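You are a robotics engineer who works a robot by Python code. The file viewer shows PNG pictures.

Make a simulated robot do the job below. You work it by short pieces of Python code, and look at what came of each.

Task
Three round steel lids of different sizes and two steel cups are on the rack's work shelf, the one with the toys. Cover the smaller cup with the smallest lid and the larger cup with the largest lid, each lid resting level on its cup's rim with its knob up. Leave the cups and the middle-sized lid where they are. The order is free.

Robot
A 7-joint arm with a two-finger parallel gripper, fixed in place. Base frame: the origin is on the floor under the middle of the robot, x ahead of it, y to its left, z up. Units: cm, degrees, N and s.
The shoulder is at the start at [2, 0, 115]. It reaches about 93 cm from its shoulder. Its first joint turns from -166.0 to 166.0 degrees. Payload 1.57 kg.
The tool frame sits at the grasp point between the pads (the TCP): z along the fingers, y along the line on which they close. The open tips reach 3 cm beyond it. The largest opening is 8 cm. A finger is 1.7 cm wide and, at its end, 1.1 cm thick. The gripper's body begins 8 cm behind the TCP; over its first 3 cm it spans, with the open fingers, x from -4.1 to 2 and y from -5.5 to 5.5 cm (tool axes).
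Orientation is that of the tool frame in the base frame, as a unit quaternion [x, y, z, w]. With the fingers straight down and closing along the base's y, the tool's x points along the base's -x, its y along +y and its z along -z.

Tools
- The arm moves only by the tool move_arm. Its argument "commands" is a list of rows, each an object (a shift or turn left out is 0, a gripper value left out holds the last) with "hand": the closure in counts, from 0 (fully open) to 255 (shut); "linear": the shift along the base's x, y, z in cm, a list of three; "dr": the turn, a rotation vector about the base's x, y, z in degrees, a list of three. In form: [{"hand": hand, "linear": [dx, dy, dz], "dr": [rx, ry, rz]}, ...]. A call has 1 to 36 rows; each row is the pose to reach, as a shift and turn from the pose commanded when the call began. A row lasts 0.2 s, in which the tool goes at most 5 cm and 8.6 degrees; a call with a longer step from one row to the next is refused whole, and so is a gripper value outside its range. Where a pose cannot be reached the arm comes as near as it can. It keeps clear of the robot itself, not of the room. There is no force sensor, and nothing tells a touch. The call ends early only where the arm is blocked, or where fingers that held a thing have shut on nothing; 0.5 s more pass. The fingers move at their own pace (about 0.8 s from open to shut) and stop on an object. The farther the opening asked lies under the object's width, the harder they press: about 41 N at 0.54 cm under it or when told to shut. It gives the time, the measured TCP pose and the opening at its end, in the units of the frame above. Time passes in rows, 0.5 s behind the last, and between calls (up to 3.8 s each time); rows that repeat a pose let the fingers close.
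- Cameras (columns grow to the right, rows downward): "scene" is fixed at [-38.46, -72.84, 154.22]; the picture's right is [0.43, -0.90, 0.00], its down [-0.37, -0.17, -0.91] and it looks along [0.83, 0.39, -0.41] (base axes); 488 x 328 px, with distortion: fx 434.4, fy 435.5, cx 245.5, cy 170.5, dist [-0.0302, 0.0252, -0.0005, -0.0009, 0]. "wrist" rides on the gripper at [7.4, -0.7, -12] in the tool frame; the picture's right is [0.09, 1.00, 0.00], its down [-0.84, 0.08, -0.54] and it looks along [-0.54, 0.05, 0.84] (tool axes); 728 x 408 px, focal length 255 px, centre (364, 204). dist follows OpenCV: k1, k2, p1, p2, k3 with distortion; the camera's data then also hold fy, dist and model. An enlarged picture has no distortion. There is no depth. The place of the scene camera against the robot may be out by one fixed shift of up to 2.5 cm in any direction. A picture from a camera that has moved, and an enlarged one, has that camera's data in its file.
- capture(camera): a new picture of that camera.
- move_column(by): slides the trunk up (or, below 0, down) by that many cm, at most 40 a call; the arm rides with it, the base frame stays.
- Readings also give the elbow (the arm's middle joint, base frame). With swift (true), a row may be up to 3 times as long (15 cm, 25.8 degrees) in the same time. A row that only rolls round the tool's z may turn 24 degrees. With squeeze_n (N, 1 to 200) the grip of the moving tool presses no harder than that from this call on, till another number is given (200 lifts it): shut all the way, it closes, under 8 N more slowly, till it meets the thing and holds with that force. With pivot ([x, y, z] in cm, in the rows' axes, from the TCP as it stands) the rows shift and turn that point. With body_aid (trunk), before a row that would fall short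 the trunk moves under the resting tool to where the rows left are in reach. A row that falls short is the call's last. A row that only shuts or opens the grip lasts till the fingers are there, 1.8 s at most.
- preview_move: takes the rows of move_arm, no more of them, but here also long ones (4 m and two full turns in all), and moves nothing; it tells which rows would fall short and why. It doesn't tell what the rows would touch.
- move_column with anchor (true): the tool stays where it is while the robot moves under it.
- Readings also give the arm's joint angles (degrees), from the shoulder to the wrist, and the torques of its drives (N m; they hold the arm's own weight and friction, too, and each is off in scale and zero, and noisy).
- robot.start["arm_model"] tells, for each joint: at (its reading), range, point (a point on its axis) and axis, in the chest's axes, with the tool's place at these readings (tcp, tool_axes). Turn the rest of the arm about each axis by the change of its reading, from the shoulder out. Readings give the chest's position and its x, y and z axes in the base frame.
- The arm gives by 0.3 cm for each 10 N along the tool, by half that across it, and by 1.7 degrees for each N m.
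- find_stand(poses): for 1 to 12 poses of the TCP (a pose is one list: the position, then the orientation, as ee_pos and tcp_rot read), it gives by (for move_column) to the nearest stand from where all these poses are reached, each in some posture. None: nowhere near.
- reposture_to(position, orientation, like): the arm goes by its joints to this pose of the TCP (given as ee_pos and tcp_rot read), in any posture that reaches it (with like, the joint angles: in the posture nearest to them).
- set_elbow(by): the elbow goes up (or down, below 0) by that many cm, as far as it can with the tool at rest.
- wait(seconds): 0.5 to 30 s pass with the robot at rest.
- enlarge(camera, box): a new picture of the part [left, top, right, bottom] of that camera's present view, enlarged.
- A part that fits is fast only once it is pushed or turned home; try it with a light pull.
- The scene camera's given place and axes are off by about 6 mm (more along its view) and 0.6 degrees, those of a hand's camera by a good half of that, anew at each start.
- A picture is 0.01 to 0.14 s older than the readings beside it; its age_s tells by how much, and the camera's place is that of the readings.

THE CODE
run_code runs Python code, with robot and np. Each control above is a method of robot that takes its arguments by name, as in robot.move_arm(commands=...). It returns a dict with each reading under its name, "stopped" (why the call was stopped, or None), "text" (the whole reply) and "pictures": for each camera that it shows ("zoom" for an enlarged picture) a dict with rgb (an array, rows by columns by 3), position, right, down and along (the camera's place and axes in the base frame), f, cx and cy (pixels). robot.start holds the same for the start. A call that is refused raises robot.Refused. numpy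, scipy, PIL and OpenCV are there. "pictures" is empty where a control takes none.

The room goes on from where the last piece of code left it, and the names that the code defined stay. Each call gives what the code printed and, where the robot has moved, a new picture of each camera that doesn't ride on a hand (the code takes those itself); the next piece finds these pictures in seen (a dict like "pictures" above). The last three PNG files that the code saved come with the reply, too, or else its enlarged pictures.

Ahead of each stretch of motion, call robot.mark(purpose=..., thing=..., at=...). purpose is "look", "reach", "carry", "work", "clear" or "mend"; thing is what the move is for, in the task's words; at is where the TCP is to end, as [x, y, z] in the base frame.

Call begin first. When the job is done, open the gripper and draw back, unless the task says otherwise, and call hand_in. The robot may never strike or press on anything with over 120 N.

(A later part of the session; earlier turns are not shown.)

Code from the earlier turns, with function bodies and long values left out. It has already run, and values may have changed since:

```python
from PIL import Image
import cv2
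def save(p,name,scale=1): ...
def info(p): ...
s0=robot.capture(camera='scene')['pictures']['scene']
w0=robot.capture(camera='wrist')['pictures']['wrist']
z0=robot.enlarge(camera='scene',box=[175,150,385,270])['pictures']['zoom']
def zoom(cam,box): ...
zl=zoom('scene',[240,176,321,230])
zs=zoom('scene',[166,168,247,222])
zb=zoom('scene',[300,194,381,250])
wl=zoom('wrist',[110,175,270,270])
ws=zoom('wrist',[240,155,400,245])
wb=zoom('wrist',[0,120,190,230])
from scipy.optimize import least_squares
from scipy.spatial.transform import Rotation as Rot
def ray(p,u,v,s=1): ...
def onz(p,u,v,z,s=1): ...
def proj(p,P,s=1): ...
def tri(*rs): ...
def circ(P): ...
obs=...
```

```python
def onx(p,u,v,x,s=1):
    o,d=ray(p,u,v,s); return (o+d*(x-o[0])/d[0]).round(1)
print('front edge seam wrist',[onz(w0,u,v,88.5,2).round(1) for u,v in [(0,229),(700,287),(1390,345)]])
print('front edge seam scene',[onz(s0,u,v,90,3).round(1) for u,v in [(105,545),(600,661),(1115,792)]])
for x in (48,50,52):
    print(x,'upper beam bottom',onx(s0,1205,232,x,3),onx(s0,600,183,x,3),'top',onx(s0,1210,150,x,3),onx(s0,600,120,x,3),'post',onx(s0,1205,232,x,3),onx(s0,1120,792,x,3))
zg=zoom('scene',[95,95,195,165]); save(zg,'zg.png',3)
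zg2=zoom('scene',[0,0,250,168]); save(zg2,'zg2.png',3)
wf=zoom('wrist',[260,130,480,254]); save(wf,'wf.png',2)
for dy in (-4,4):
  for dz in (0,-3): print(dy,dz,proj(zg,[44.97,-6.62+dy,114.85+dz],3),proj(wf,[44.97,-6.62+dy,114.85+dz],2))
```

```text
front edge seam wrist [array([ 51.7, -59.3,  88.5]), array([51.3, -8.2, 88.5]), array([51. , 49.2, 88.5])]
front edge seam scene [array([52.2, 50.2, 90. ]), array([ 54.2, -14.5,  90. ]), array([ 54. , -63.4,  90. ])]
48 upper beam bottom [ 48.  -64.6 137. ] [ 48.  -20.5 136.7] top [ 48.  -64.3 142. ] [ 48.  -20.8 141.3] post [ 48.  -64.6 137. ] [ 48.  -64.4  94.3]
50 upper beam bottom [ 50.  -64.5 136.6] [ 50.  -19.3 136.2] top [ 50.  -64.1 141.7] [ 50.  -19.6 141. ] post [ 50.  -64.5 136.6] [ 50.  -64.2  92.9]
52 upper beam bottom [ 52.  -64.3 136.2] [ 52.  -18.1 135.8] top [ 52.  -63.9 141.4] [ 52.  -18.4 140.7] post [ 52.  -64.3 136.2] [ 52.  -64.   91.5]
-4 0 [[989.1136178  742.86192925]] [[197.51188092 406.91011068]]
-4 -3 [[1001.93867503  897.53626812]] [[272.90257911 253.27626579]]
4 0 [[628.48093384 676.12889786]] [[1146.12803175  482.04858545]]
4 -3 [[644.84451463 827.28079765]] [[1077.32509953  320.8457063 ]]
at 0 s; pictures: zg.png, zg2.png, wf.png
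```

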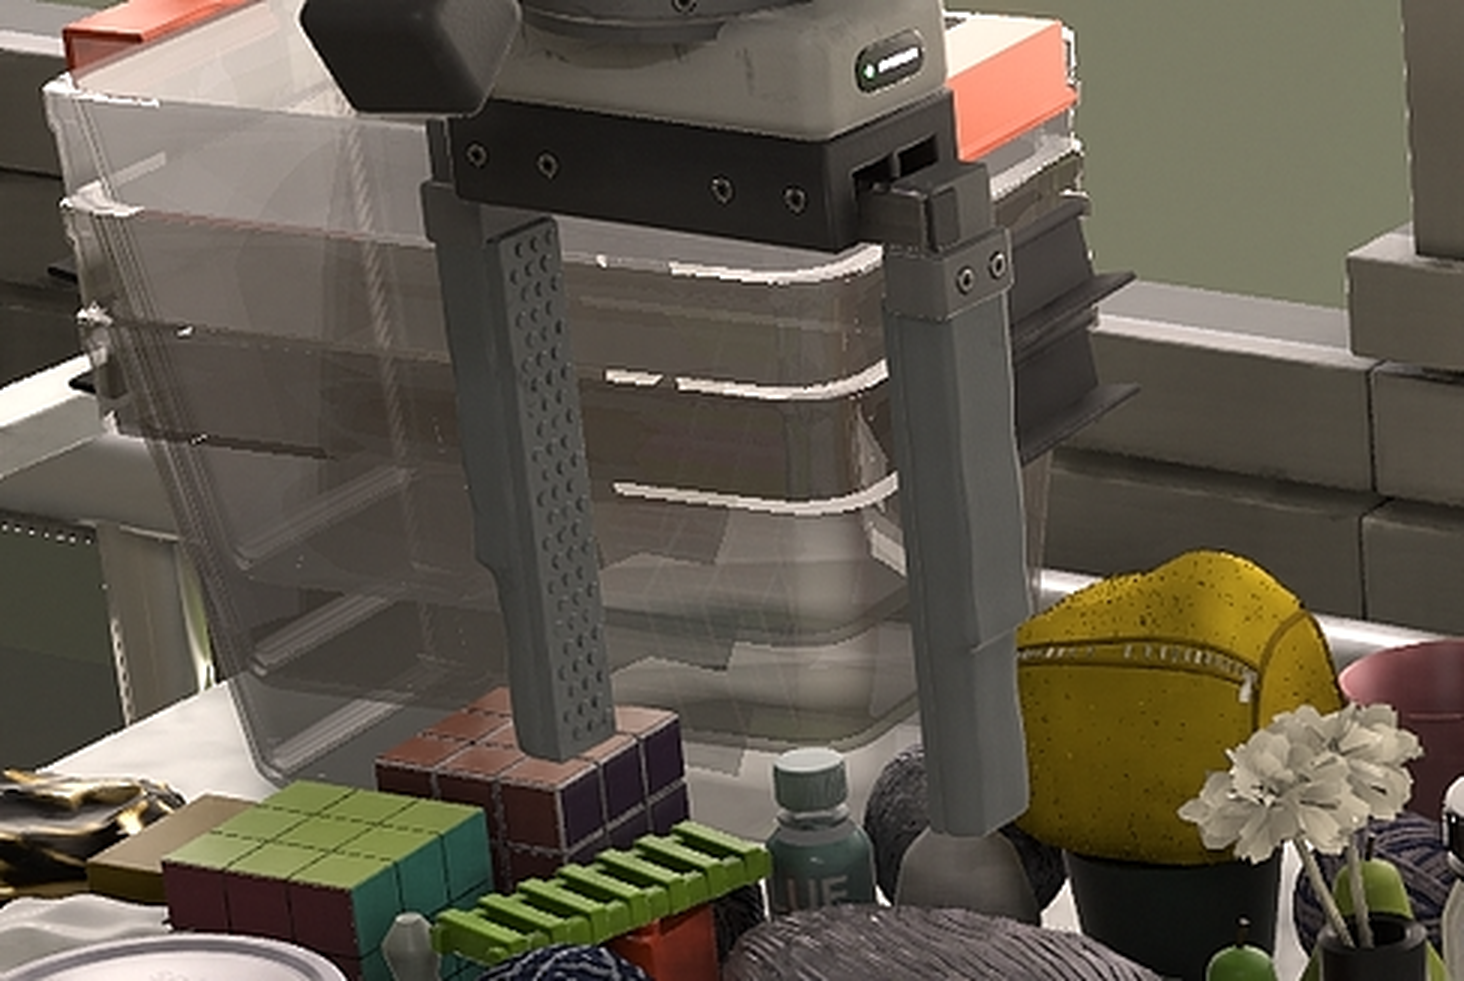

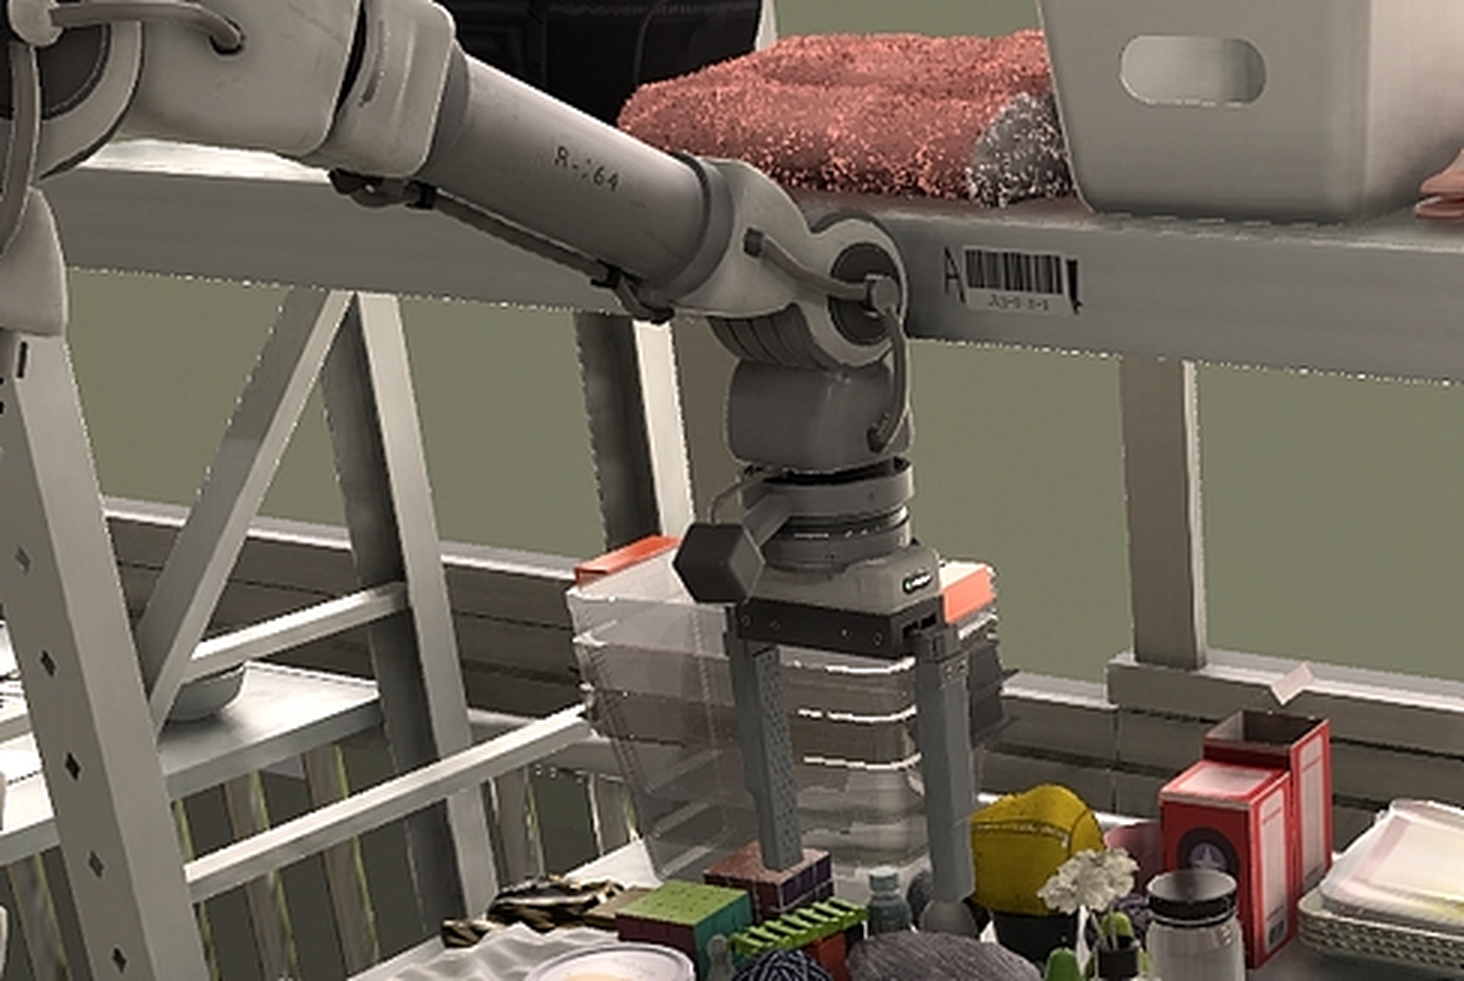

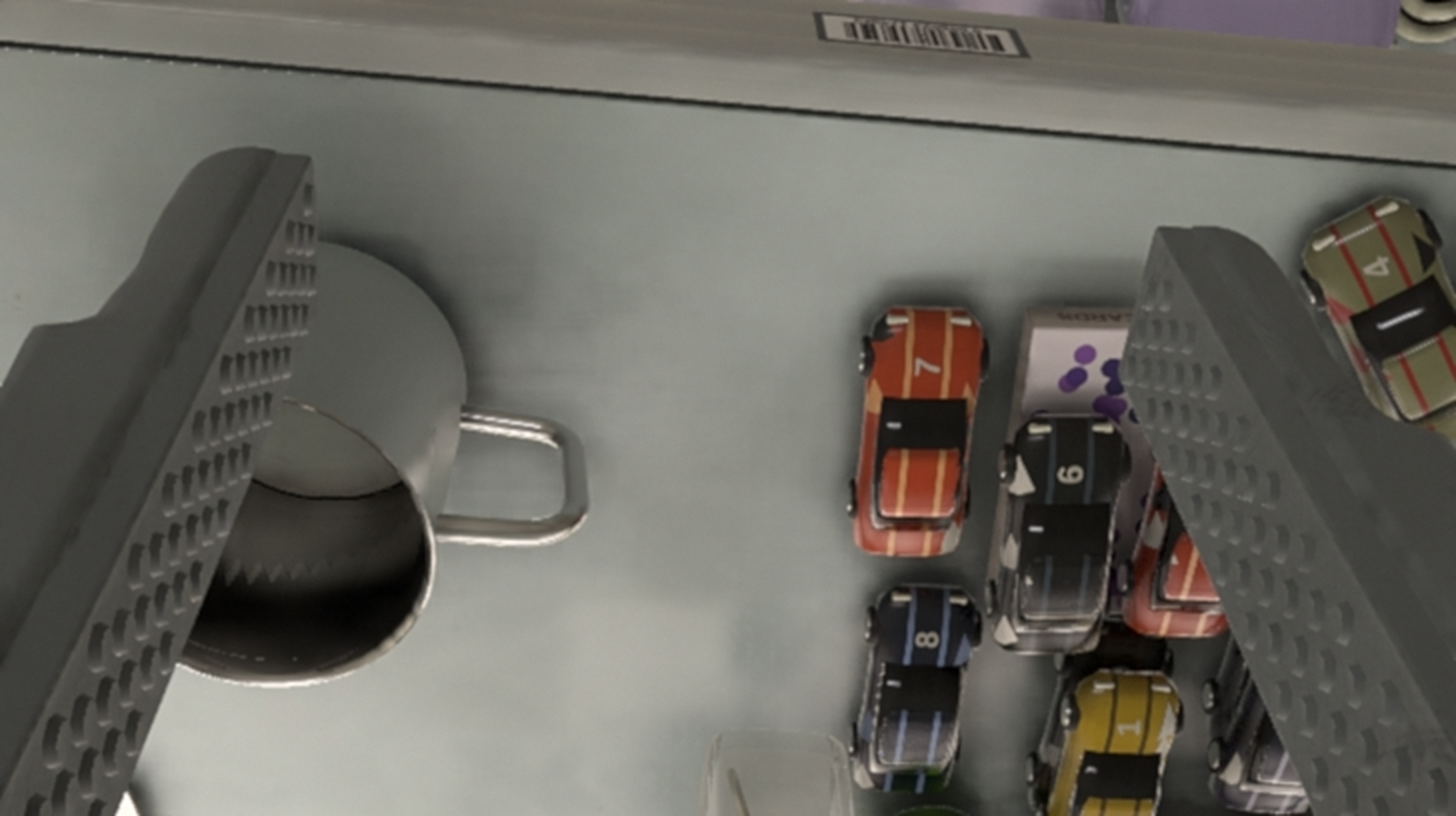

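```python
from scipy.ndimage import map_coordinates, gaussian_filter
from PIL import ImageDraw
st0=robot.start
def tag(p,view,st=None):
    p['view']=view
    if st is not None: p['ee']=np.array(st['ee_pos'],float); p['R']=Rot.from_quat(st['tcp_rot']).as_matrix()
    return p
for p in (s0,z0,zl,zs,zb,zg,zg2): tag(p,'s')
for p in (w0,wl,ws,wb,wf): tag(p,'w0',st0)
class BA:
    def __init__(s): s.v={}; s.prior={}; s.obs={}
    def var(s,n,x,sig=None,mean=None):
        if n not in s.v: s.v[n]=np.atleast_1d(np.array(x,float))
        if sig is not None: s.prior[n]=(np.atleast_1d(np.array(x if mean is None else mean,float)),np.array(sig,float))
    def tool(s,p,v=None):
        v=v or s.v; d=v['pose_'+p['view']]
        return p['ee']+d[:3],Rot.from_rotvec(np.radians(d[3:])).as_matrix()@p['R']
    def cam(s,p,v=None):
        v=v or s.v; q=dict(p); A=np.array([p['right'],p['down'],p['along']]).T
        if p['view']=='s':
            d=v['scene']; q['position']=p['position']+d[:3]; A=Rot.from_rotvec(np.radians(d[3:6])).as_matrix()@A
        else:
            d=v['wrist']; e,R=s.tool(p,v)
            t=p['R'].T@(p['position']-p['ee'])+d[:3]; At=Rot.from_rotvec(np.radians(d[3:6])).as_matrix()@p['R'].T@A
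            q['position']=e+R@t; A=R@At
        q['f']=p['f']*(1+d[6]/100)
        if 'fy' in p: q['fy']=p['fy']*(1+d[6]/100)
        q['right'],q['down'],q['along']=A.T
        return q
    def solve(s,verbose=True):
        names=list(s.v); idx=np.cumsum([0]+[len(s.v[n]) for n in names])
        un=lambda x:{n:x[idx[i]:idx[i+1]] for i,n in enumerate(names)}
        def f(x):
            v=un(x)
            return np.concatenate([np.ravel(o(v)) for o in s.obs.values()]+[(v[n]-m)/sg for n,(m,sg) in s.prior.items()])
        r=least_squares(f,np.concatenate([s.v[n] for n in names]),loss='soft_l1',f_scale=2.5)
        s.v=un(r.x); s.C=np.linalg.pinv(r.jac.T@r.jac); s.sd=un(np.sqrt(np.diag(s.C)))
        if verbose:
            for n in names:
                if not n.startswith('pt'): print(n,s.v[n].round(2),'+-',s.sd[n].round(2))
            print({k:round(float(np.sqrt(np.mean(np.square(o(s.v))))),2) for k,o in s.obs.items()})
    def point(s,key,p,uv,sc,fn,sig):
        s.obs[key]=lambda v:(proj(s.cam(p,v),fn(v),sc)[0]-uv)/sig
    def circle(s,key,p,pts,sc,fn,sig):
        pts=(np.array(pts,float)+0.5)/sc-0.5
        def o(v):
            x,y,z,r=fn(v); q=s.cam(p,v)
            def g(P):
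                d=q['along']+((P[:,0]-q['cx'])/q['f'])[:,None]*q['right']+((P[:,1]-q['cy'])/q['f'])[:,None]*q['down']
                X=q['position']+d*((z-q['position'][2])/d[:,2])[:,None]
                return np.hypot(X[:,0]-x,X[:,1]-y)-r
            g0=g(pts); gr=np.hypot(g(pts+[.1,0])-g0,g(pts+[0,.1])-g0)*10
            return g0/gr/sig
        s.obs[key]=o
np.set_printoptions(suppress=True,linewidth=160)
B=BA()
B.var('scene',[0]*7,[1.5]*3+[.45]*3+[.2]); B.var('wrist',[0]*7,[.3]*3+[.28]*3+[.2]); B.var('pose_w0',[0]*6,[.04]*3+[.08]*3)
B.var('zl',[89]);B.var('L',[66.5,-41,5.4]);B.var('M',[75,-34,4.9]);B.var('S',[77,-23,4.4]);B.var('c',[59,-14.7,97,4]);B.var('C',[58.7,-54,99,5])
lid=lambda n:(lambda v:(v[n][0],v[n][1],v['zl'][0],v[n][2]))
obs['Mw']=(wl,2,[(646,565),(680,492),(800,455),(930,478),(1020,533),(740,690),(860,759)])
for k,(p,sc,pts) in obs.items():
    B.circle(k,p,pts,sc,lid(k[0]) if k[0] in 'LMS' else (lambda v,n=k[0]:v[n]),1.0)
def wpt(name,x0,*o):
    B.var('pt'+name,x0)
    for i,(p,uv,sc) in enumerate(o): B.point('pt%s_%s'%(name,p['view']),p,np.array(uv),sc,lambda v:v['pt'+name],1.0*sc)
wpt('a',[66,-30,88],(zl,(511,561),3),(wl,(956,363),2))
wpt('b',[59,-34,88],(zl,(545,814),3),(wl,(682,42),2))
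B.obs['flat']=lambda v:(v['pta'][2]-v['ptb'][2])/.02
def T(p,v,t):
    e,R=B.tool(p,v); return e+R@np.array(t)
B.var('tip',[0.75,0,3.0],[.1,.03,.08])
for sg,uw,us in [(-1,(311,157),(931,828)),(1,(1158,227),(562,762))]:
    fn=lambda v,sg=sg:T(wf,v,[v['tip'][0],sg*(4.0+v['tip'][1]),v['tip'][2]])
    B.point('tipw%d'%sg,wf,np.array(uw),2,fn,3); B.point('tips%d'%sg,zg,np.array(us),3,fn,3)
B.point('tips_far',zg,np.array([616,735]),3,lambda v:T(wf,v,[-v['tip'][0],4.0+v['tip'][1],v['tip'][2]]),3)
B.var('screw',[2,-9,1.9,3.5])
for i,(sg,j,uw,us) in enumerate([(-1,3,(469,642),(795,199)),(-1,2,(614,650),(722,189)),(1,2,(951,666),(547,164)),(1,3,(1083,673),(476,155))]):
    fn=lambda v,sg=sg,j=j:T(wf,v,[v['screw'][0],sg*v['screw'][j],v['screw'][1]])
    B.point('scw%d'%i,w0,np.array(uw),2,fn,2); B.point('scs%d'%i,zg,np.array(us),3,fn,2)
B.solve()
sc_=B.cam(s0)
print('seam',[onz(sc_,u,v,B.v['pta'][2],3).round(1) for u,v in [(105,545),(600,661),(1115,792)]])
for x in (49,51): print(x,'upper beam bottom',onx(sc_,1205,232,x,3),onx(sc_,600,183,x,3))
```

```text
scene [ 1.25  0.52 -1.51  0.04  0.42 -0.33  0.05] +- [0.73 0.63 0.41 0.15 0.15 0.24 0.2 ]
wrist [-0.24 -0.49  0.17 -0.13 -0.4   0.13 -0.03] +- [0.08 0.03 0.13 0.1  0.18 0.17 0.19]
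pose_w0 [-0.   -0.    0.   -0.02 -0.02  0.01] +- [0.04 0.04 0.04 0.08 0.08 0.08]
zl [90.88] +- [0.25]
L [ 65.69 -40.28   5.12] +- [0.26 0.28 0.04]
M [ 73.58 -34.13   4.64] +- [0.31 0.25 0.05]
S [ 74.55 -24.55   4.16] +- [0.33 0.2  0.05]
c [ 58.99 -14.93  97.9    3.81] +- [0.17 0.1  0.18 0.04]
C [ 58.   -52.51  99.96   4.82] +- [0.21 0.37 0.19 0.05]
tip [0.77 0.03 2.98] +- [0.04 0.03 0.08]
screw [ 1.88 -8.76  1.83  3.33] +- [0.07 0.11 0.02 0.04]
{'Ls': 0.69, 'Lw': 3.35, 'Ms': 0.28, 'Ss': 0.05, 'cs': 0.6, 'cw': 0.45, 'Cs': 0.59, 'Cw': 0.55, 'Mw': 1.96, 'pta_s': 0.47, 'pta_w0': 0.44, 'ptb_s': 0.25, 'ptb_w0': 0.13, 'flat': 0.07, 'tipw-1': 0.32, 'tips-1': 0.66, 'tipw1': 0.44, 'tips1': 0.17, 'tips_far': 0.53, 'scw0': 0.19, 'scs0': 0.23, 'scw1': 0.15, 'scs1': 0.15, 'scw2': 0.14, 'scs2': 0.16, 'scw3': 0.01, 'scs3': 0.29}
seam [array([50.4, 45.8, 90.3]), array([ 51.9, -16.6,  90.3]), array([ 51.4, -63.7,  90.3])]
49 upper beam bottom [ 49.  -64.6 134.9] [ 49.  -20.8 134.6]
51 upper beam bottom [ 51.  -64.4 134.4] [ 51.  -19.6 134.2]
at 0 s; pictures: none, as the robot has not moved
```

```python
def cpts(c,n=180,a0=0,a1=360):
    a=np.radians(np.linspace(a0,a1,n,endpoint=False)); return np.c_[c[0]+c[3]*np.cos(a),c[1]+c[3]*np.sin(a),np.full(n,c[2])]
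def overlay(p,name,circles=(),pts=(),sc=2,n=72):
    im=Image.fromarray(p['rgb']).resize((p['rgb'].shape[1]*sc,p['rgb'].shape[0]*sc),Image.LANCZOS); d=ImageDraw.Draw(im); q=B.cam(p)
    for c in circles:
        for i,(u,v) in enumerate(proj(q,cpts(c,n),sc)):
            d.ellipse([u-1.2,v-1.2,u+1.2,v+1.2],fill=(255,0,0))
            if (i*360/n)%30==0: d.text((u+4,v),str(int(i*360/n)),fill=(255,255,0))
    for P in pts:
        for u,v in (np.array(P)+.5)*sc-.5: d.ellipse([u-1.2,v-1.2,u+1.2,v+1.2],fill=(0,255,0))
    im.save(name)
overlay(wl,'o1.png',[lid(n)(B.v) for n in 'LMS'])
overlay(zl,'o2.png',[lid(n)(B.v) for n in 'LMS'],sc=3)
```

```text
at 0 s; pictures: o1.png, o2.png
```

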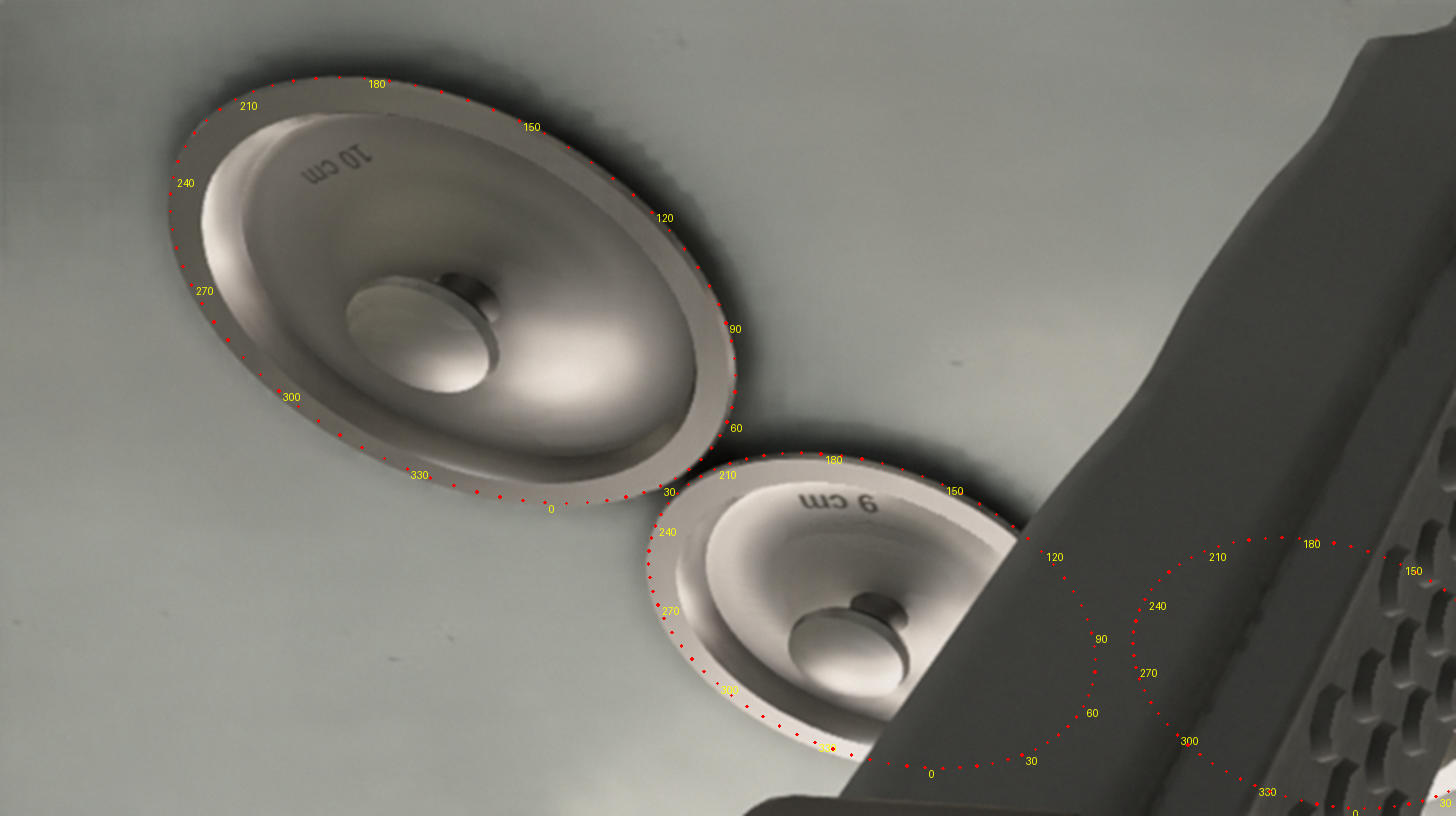

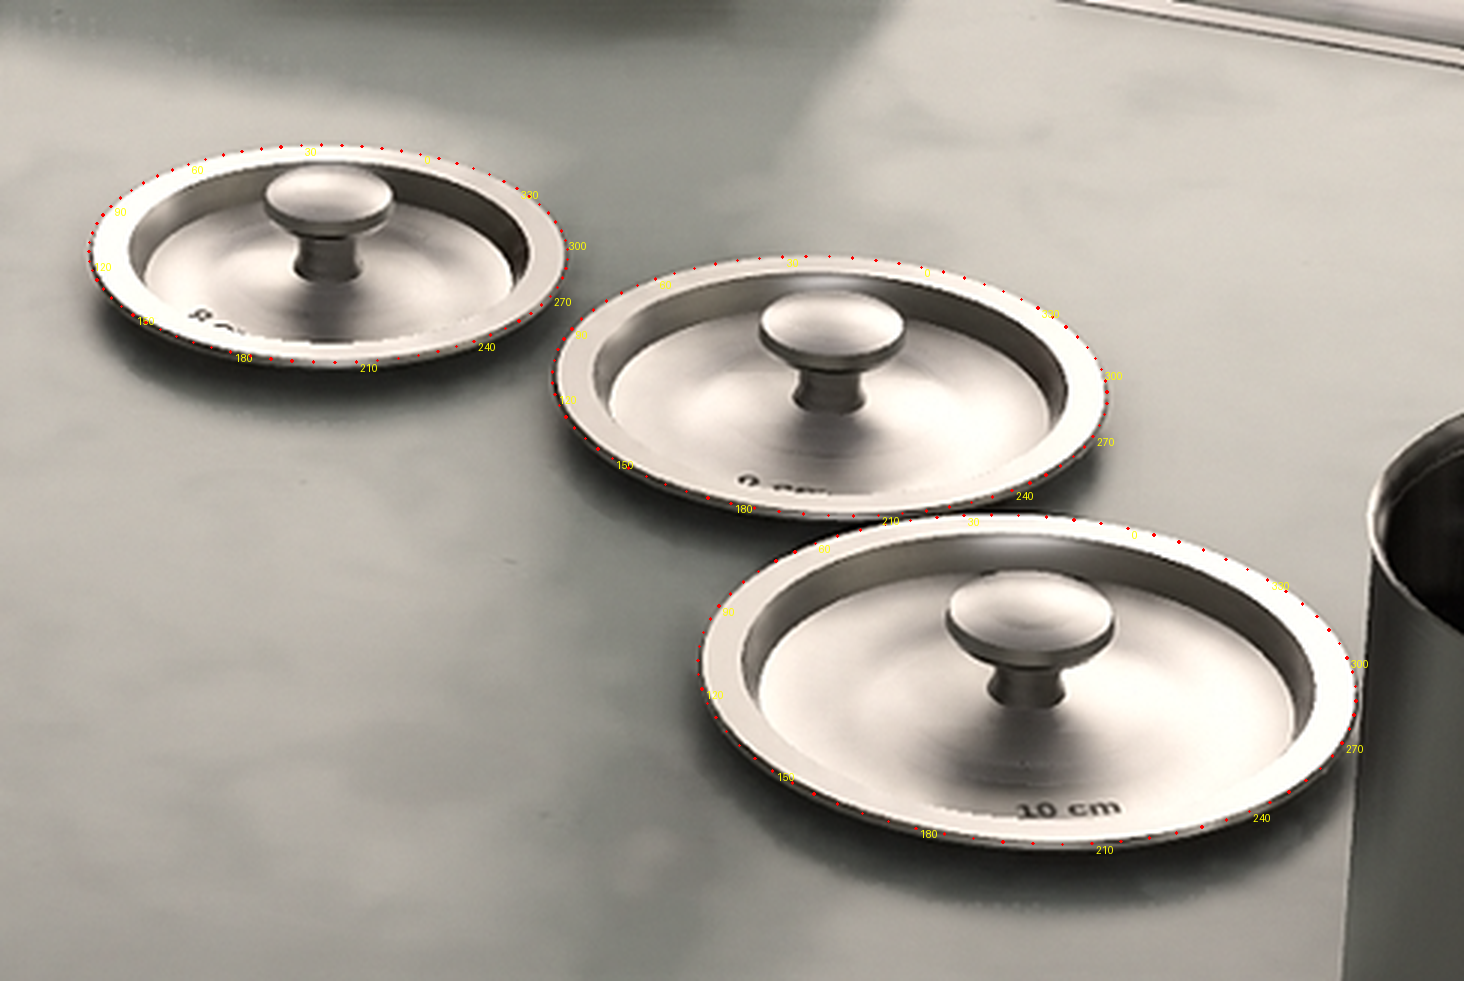

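```python
R0=Rot.from_quat([0,1,0,0])
def ori(tilt,head): return Rot.from_euler('z',head,degrees=True)*Rot.from_euler('y',-tilt,degrees=True)*R0
print(ori(25,-10).as_matrix().round(3))
cmd={'p':np.array([44.98,-6.60,114.86]),'R':R0}
def ease(t): t=np.clip(t,0,1); return t*t*(3-2*t)
def bez(P,s):
    P=[np.array(q,float) for q in P]
    while len(P)>1: P=[a*(1-s)+b*s for a,b in zip(P,P[1:])]
    return P[0]
def rows(path):
    out=[]
    for p,R,h in path:
        r={'linear':[float(x) for x in (np.array(p)-cmd['p'])],'dr':[float(x) for x in np.degrees((R*cmd['R'].inv()).as_rotvec())]}
        if h is not None: r['hand']=int(round(h))
        out.append(r)
    return out
def go(path,**kw):
    r=robot.move_arm(commands=rows(path),**kw); print(r['text']); print('stopped',r['stopped'])
    cmd['p']=np.array(path[-1][0],float); cmd['R']=path[-1][1]
    print('cmd',cmd['p'].round(2),'err',(np.array(r['ee_pos'])-cmd['p']).round(2),np.degrees((Rot.from_quat(r['tcp_rot'])*cmd['R'].inv()).as_rotvec()).round(2))
    return r
def check(path):
    for p,R,h in path:
        w=p+R.apply([0,0,-22.5]); t=p+R.apply([0,0,3]); c=p+R.apply([7.4,-1,-12])
        print('tcp',np.round(p,1),'tip',t.round(1),'cam',c.round(1),'wrist',w.round(1),'beam',round(float(np.hypot(max(50.3-w[0],0),max(134.3-w[2],0))),1),h if h is None else round(h))
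RS=ori(25,-10)
gS=np.array([74.55,-24.55,91.85])-RS.apply([0,0,2.25])
preS=gS+np.array([-1.2,0.2,4.0])
p0=cmd['p'].copy(); N=16
path=[]
for i in range(1,N+1):
    s=ease(i/N); a=1-(1-min(s/0.6,1))**2
    path.append((bez([p0,[52,-11.5,106],[67,-22,103.5],preS],s),ori(25*a,-10*a),115*ease((i-2)/10)))
check(path)
print(robot.preview_move(commands=rows(path))['text'])
RL=ori(25,-38)
poses=[list(gS)+list(RS.as_quat()),list(np.array([59,-14.9,99])-RS.apply([0,0,2.25]))+list(RS.as_quat()),list(np.array([65.7,-40.3,91.85])-RL.apply([0,0,2.25]))+list(RL.as_quat()),list(np.array([58,-52.5,104])-RL.apply([0,0,2.25]))+list(RL.as_quat())]
print(robot.find_stand(poses=[[float(x) for x in q] for q in poses])['text'])
print(robot.preview_move(commands=rows(path+[(np.array(q[:3]),Rot.from_quat(q[3:]),None) for q in poses]))['text'])
```

```text
[[-0.893  0.174  0.416]
 [ 0.157  0.985 -0.073]
 [-0.423  0.    -0.906]]
tcp [ 45.2  -6.8 114.6] tip [ 45.3  -6.8 111.6] cam [ 37.6  -7.7 126.4] wrist [ 44.9  -6.8 137.1] beam 5.4 0
tcp [ 45.9  -7.3 113.8] tip [ 46.1  -7.3 110.8] cam [ 37.8  -8.1 125.3] wrist [ 44.6  -7.2 136.2] beam 5.7 0
tcp [ 47.1  -8.1 112.6] tip [ 47.5  -8.1 109.6] cam [ 38.2  -8.7 123.6] wrist [ 44.3  -8.  134.9] beam 6.0 3
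tcp [ 48.8  -9.3 111.1] tip [ 49.4  -9.3 108.2] cam [ 39.1  -9.5 121.4] wrist [ 44.4  -8.9 133.2] beam 6.0 12
tcp [ 50.9 -10.7 109.6] tip [ 51.7 -10.8 106.7] cam [ 40.5 -10.6 119.2] wrist [ 44.9 -10.1 131.3] beam 6.2 25
tcp [ 53.5 -12.5 108.1] tip [ 54.5 -12.6 105.2] cam [ 42.5 -12.  116.9] wrist [ 46.1 -11.5 129.3] beam 6.6 40
tcp [ 56.3 -14.4 106.6] tip [ 57.5 -14.6 103.8] cam [ 44.9 -13.6 114.8] wrist [ 47.9 -13.1 127.4] beam 7.3 58
tcp [ 59.3 -16.4 105.2] tip [ 60.5 -16.6 102.4] cam [ 47.6 -15.4 113. ] wrist [ 50.2 -14.8 125.7] beam 8.6 75
tcp [ 62.2 -18.3 103.8] tip [ 63.5 -18.5 101.1] cam [ 50.5 -17.3 111.6] wrist [ 52.9 -16.7 124.2] beam 10.1 90
tcp [ 65.  -20.1 102.6] tip [ 66.2 -20.3  99.9] cam [ 53.2 -19.  110.3] wrist [ 55.6 -18.4 123. ] beam 11.3 103
tcp [ 67.3 -21.5 101.4] tip [ 68.6 -21.7  98.7] cam [ 55.5 -20.4 109.2] wrist [ 58.  -19.8 121.8] beam 12.5 112
tcp [ 69.2 -22.6 100.3] tip [ 70.5 -22.8  97.6] cam [ 57.5 -21.5 108.1] wrist [ 59.9 -21.  120.7] beam 13.6 115
tcp [ 70.7 -23.4  99.4] tip [ 71.9 -23.6  96.7] cam [ 58.9 -22.3 107.1] wrist [ 61.3 -21.7 119.8] beam 14.5 115
tcp [ 71.7 -23.9  98.6] tip [ 72.9 -24.1  95.9] cam [ 59.9 -22.8 106.3] wrist [ 62.3 -22.2 119. ] beam 15.3 115
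tcp [ 72.2 -24.1  98.1] tip [ 73.5 -24.3  95.4] cam [ 60.5 -23.  105.8] wrist [ 62.9 -22.5 118.5] beam 15.8 115
tcp [ 72.4 -24.2  97.9] tip [ 73.7 -24.4  95.2] cam [ 60.6 -23.1 105.6] wrist [ 63.  -22.5 118.3] beam 16.0 115
every row is in reach
by: None
every row is in reach
at 0 s; pictures: scene
```

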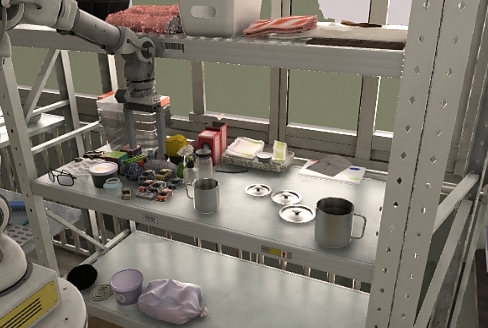

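```python
for tilt in (20,25,30,35):
    out=[]
    for P,h in [([74.55,-24.55,91.85],-10),([59,-14.9,99],-10),([65.7,-40.3,91.85],-38),([58,-52.5,104],-40)]:
        R=ori(tilt,h); p=np.array(P)-R.apply([0,0,2.25]); w=p+R.apply([0,0,-22.5])
        out.append((robot.find_stand(poses=[[float(x) for x in list(p)+list(R.as_quat())]])['text'],round(float(np.linalg.norm(w-[2,0,115])),1),robot.preview_move(commands=rows(path+[(p,R,None)]))['text'][:60]))
    print(tilt,out)
```

```text
20 [('by: None', 68.2, 'every row is in reach'), ('by: 0.0', 51.0, 'every row is in reach'), ('by: None', 67.0, 'every row is in reach'), ('by: None', 69.4, 'every row is in reach')]
25 [('by: 0.0', 66.3, 'every row is in reach'), ('by: 0.0', 48.9, 'every row is in reach'), ('by: 0.0', 65.0, 'every row is in reach'), ('by: 10.0', 67.3, 'every row is in reach')]
30 [('by: 0.0', 64.4, 'every row is in reach'), ('by: 0.0', 46.9, 'every row is in reach'), ('by: 0.0', 63.1, 'every row is in reach'), ('by: 10.0', 65.2, 'every row is in reach')]
35 [('by: 0.0', 62.7, 'every row is in reach'), ('by: 0.0', 45.0, 'every row is in reach'), ('by: 0.0', 61.3, 'every row is in reach'), ('by: 10.0', 63.3, 'every row is in reach')]
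at 0 s; pictures: scene
```

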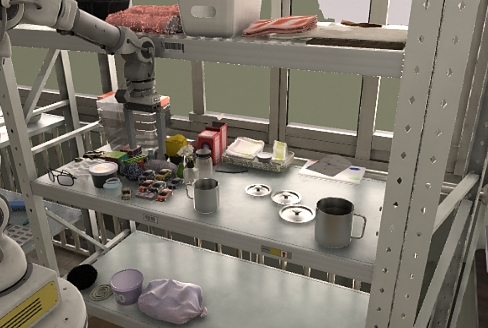

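```python
robot.mark(purpose='reach',thing='smallest lid',at=[float(x) for x in gS])
r1=go(path)
w1=tag(robot.capture(camera='wrist')['pictures']['wrist'],'w1',r1)
B.var('pose_w1',[0]*6,[.04]*3+[.08]*3)
overlay(w1,'w1.png',[lid(n)(B.v) for n in 'LMS'])
z1=tag(zoom('scene',[215,145,305,205]),'s'); save(z1,'z1.png',3)
print(info(w1))
```

```text
time: 3.6
ee_pos: [72.31, -24.14, 97.91]
tcp_rot: [0.083, 0.973, -0.02, 0.214]
opening: 4.41
joint angles: [21.0, 60.3, 1.8, 55.3, 4.3, 40.1, -13.2]
joint torques: [0.12, -20.76, 1.22, -6.23, 0.1, -0.53, -0.08]
elbow: [32.83, -11.65, 129.94]
joints allow a turn about the tool's z of: [210.0, -180.0]
trunk travel left (down, up): [-33.0, 15.0]
chest position: [-0.03, -0.06, 115.08]
chest axes: [[1.0, 0.0, 0.0], [0.0, 1.0, 0.0], [0.0, 0.0, 1.0]]
stopped None
cmd [ 72.41 -24.18  97.89] err [-0.1   0.04  0.02] [-0.16  0.21  0.21]
{'position': array([ 60.91, -22.68, 105.73]), 'right': array([ 0.0892,  0.9952, -0.0402]), 'down': array([ 0.5386, -0.0142,  0.8425]), 'along': array([ 0.8379, -0.0968, -0.5373]), 'f': 254.7, 'cx': 364.0, 'cy': 204.0, 'age_s': 0.094, 'view': 'w1', 'ee': array([ 72.31, -24.14,  97.91]), 'R': array([[-0.8946104 ,  0.17010964,  0.41320086],
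       [ 0.15298646,  0.98541929, -0.07445785],
       [-0.41984209, -0.00339663, -0.90759081]])}
at 4 s; pictures: scene, w1.png, z1.png
```

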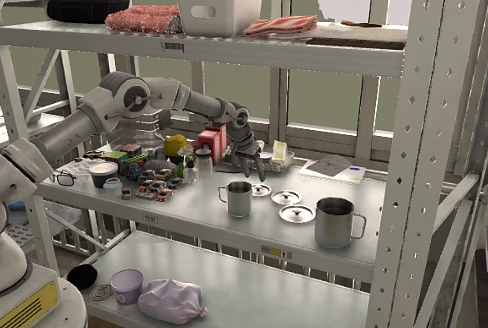

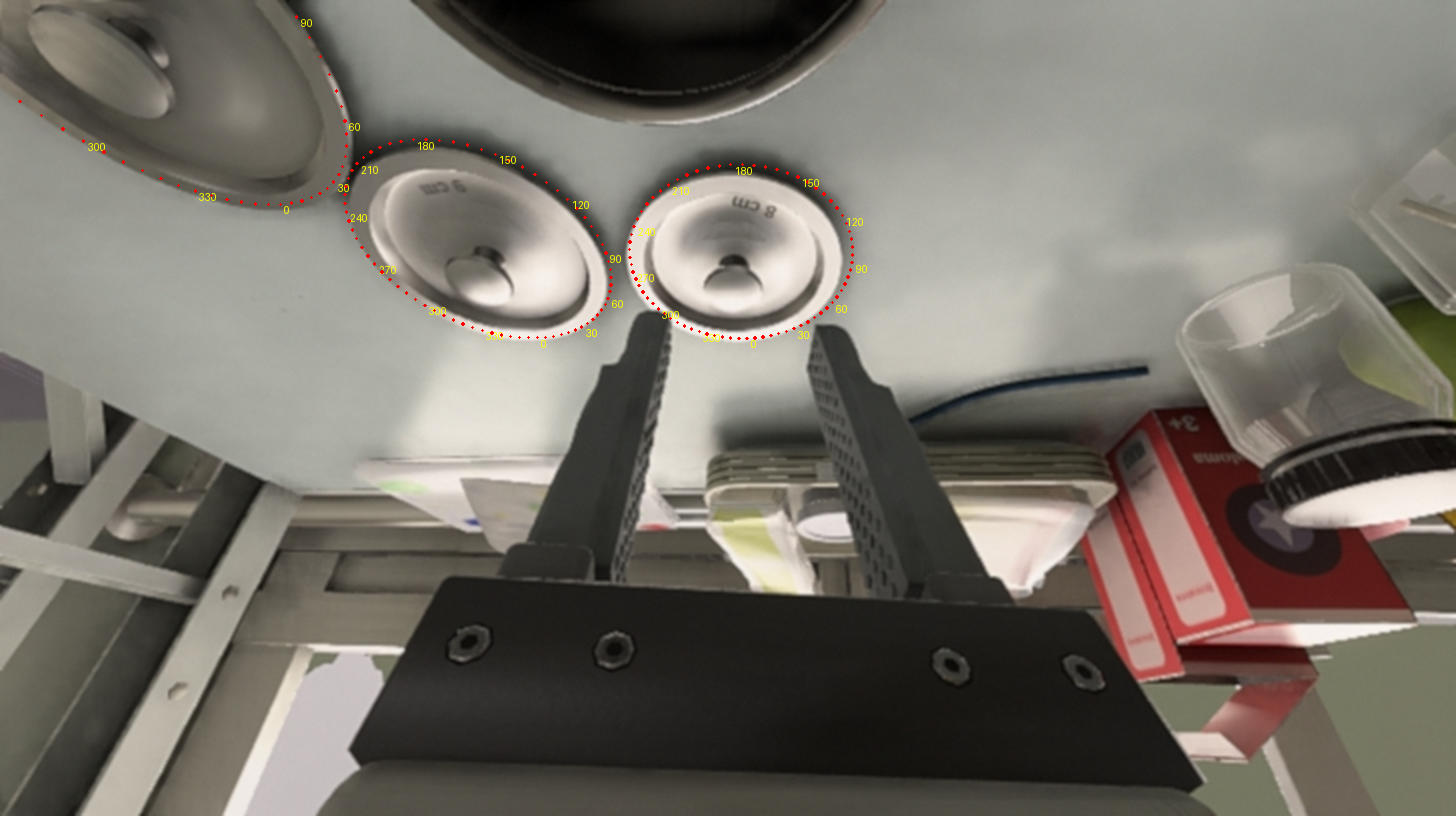

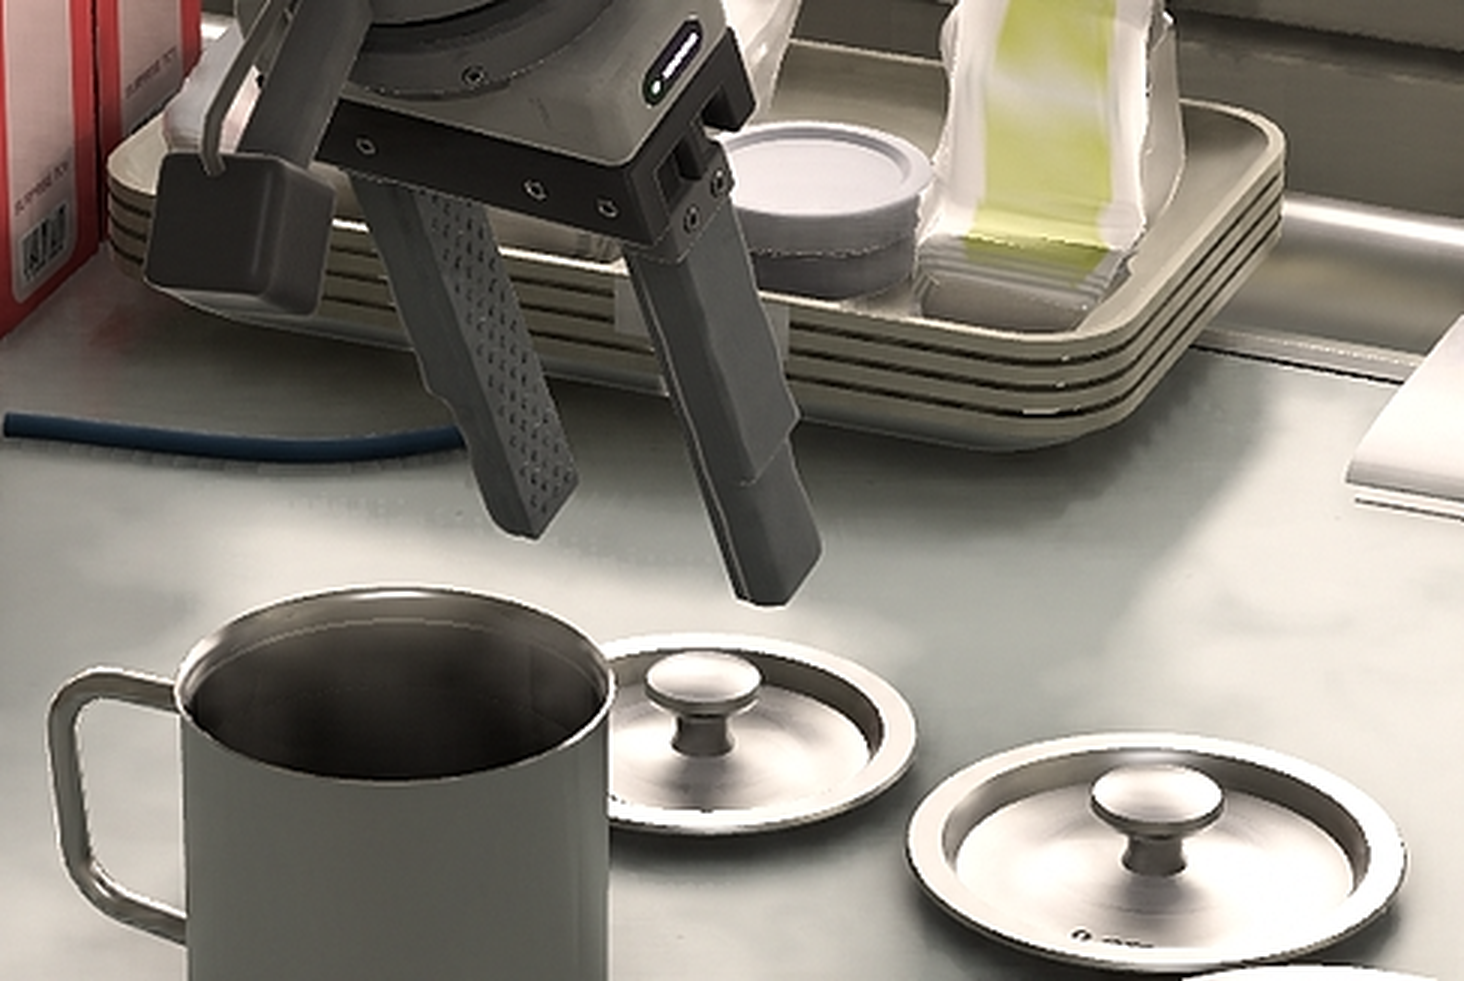

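```python
s1=tag(robot.capture(camera='scene')['pictures']['scene'],'s'); save(s1,'s1.png',3)
zs1=tag(zoom('scene',[198,170,279,224]),'s'); save(zs1,'zs1.png',3)
wc1=tag(zoom('wrist',[190,0,490,168]),'w1',r1); save(wc1,'wc1.png',2)
```

```text
at 4 s; pictures: s1.png, zs1.png, wc1.png
```

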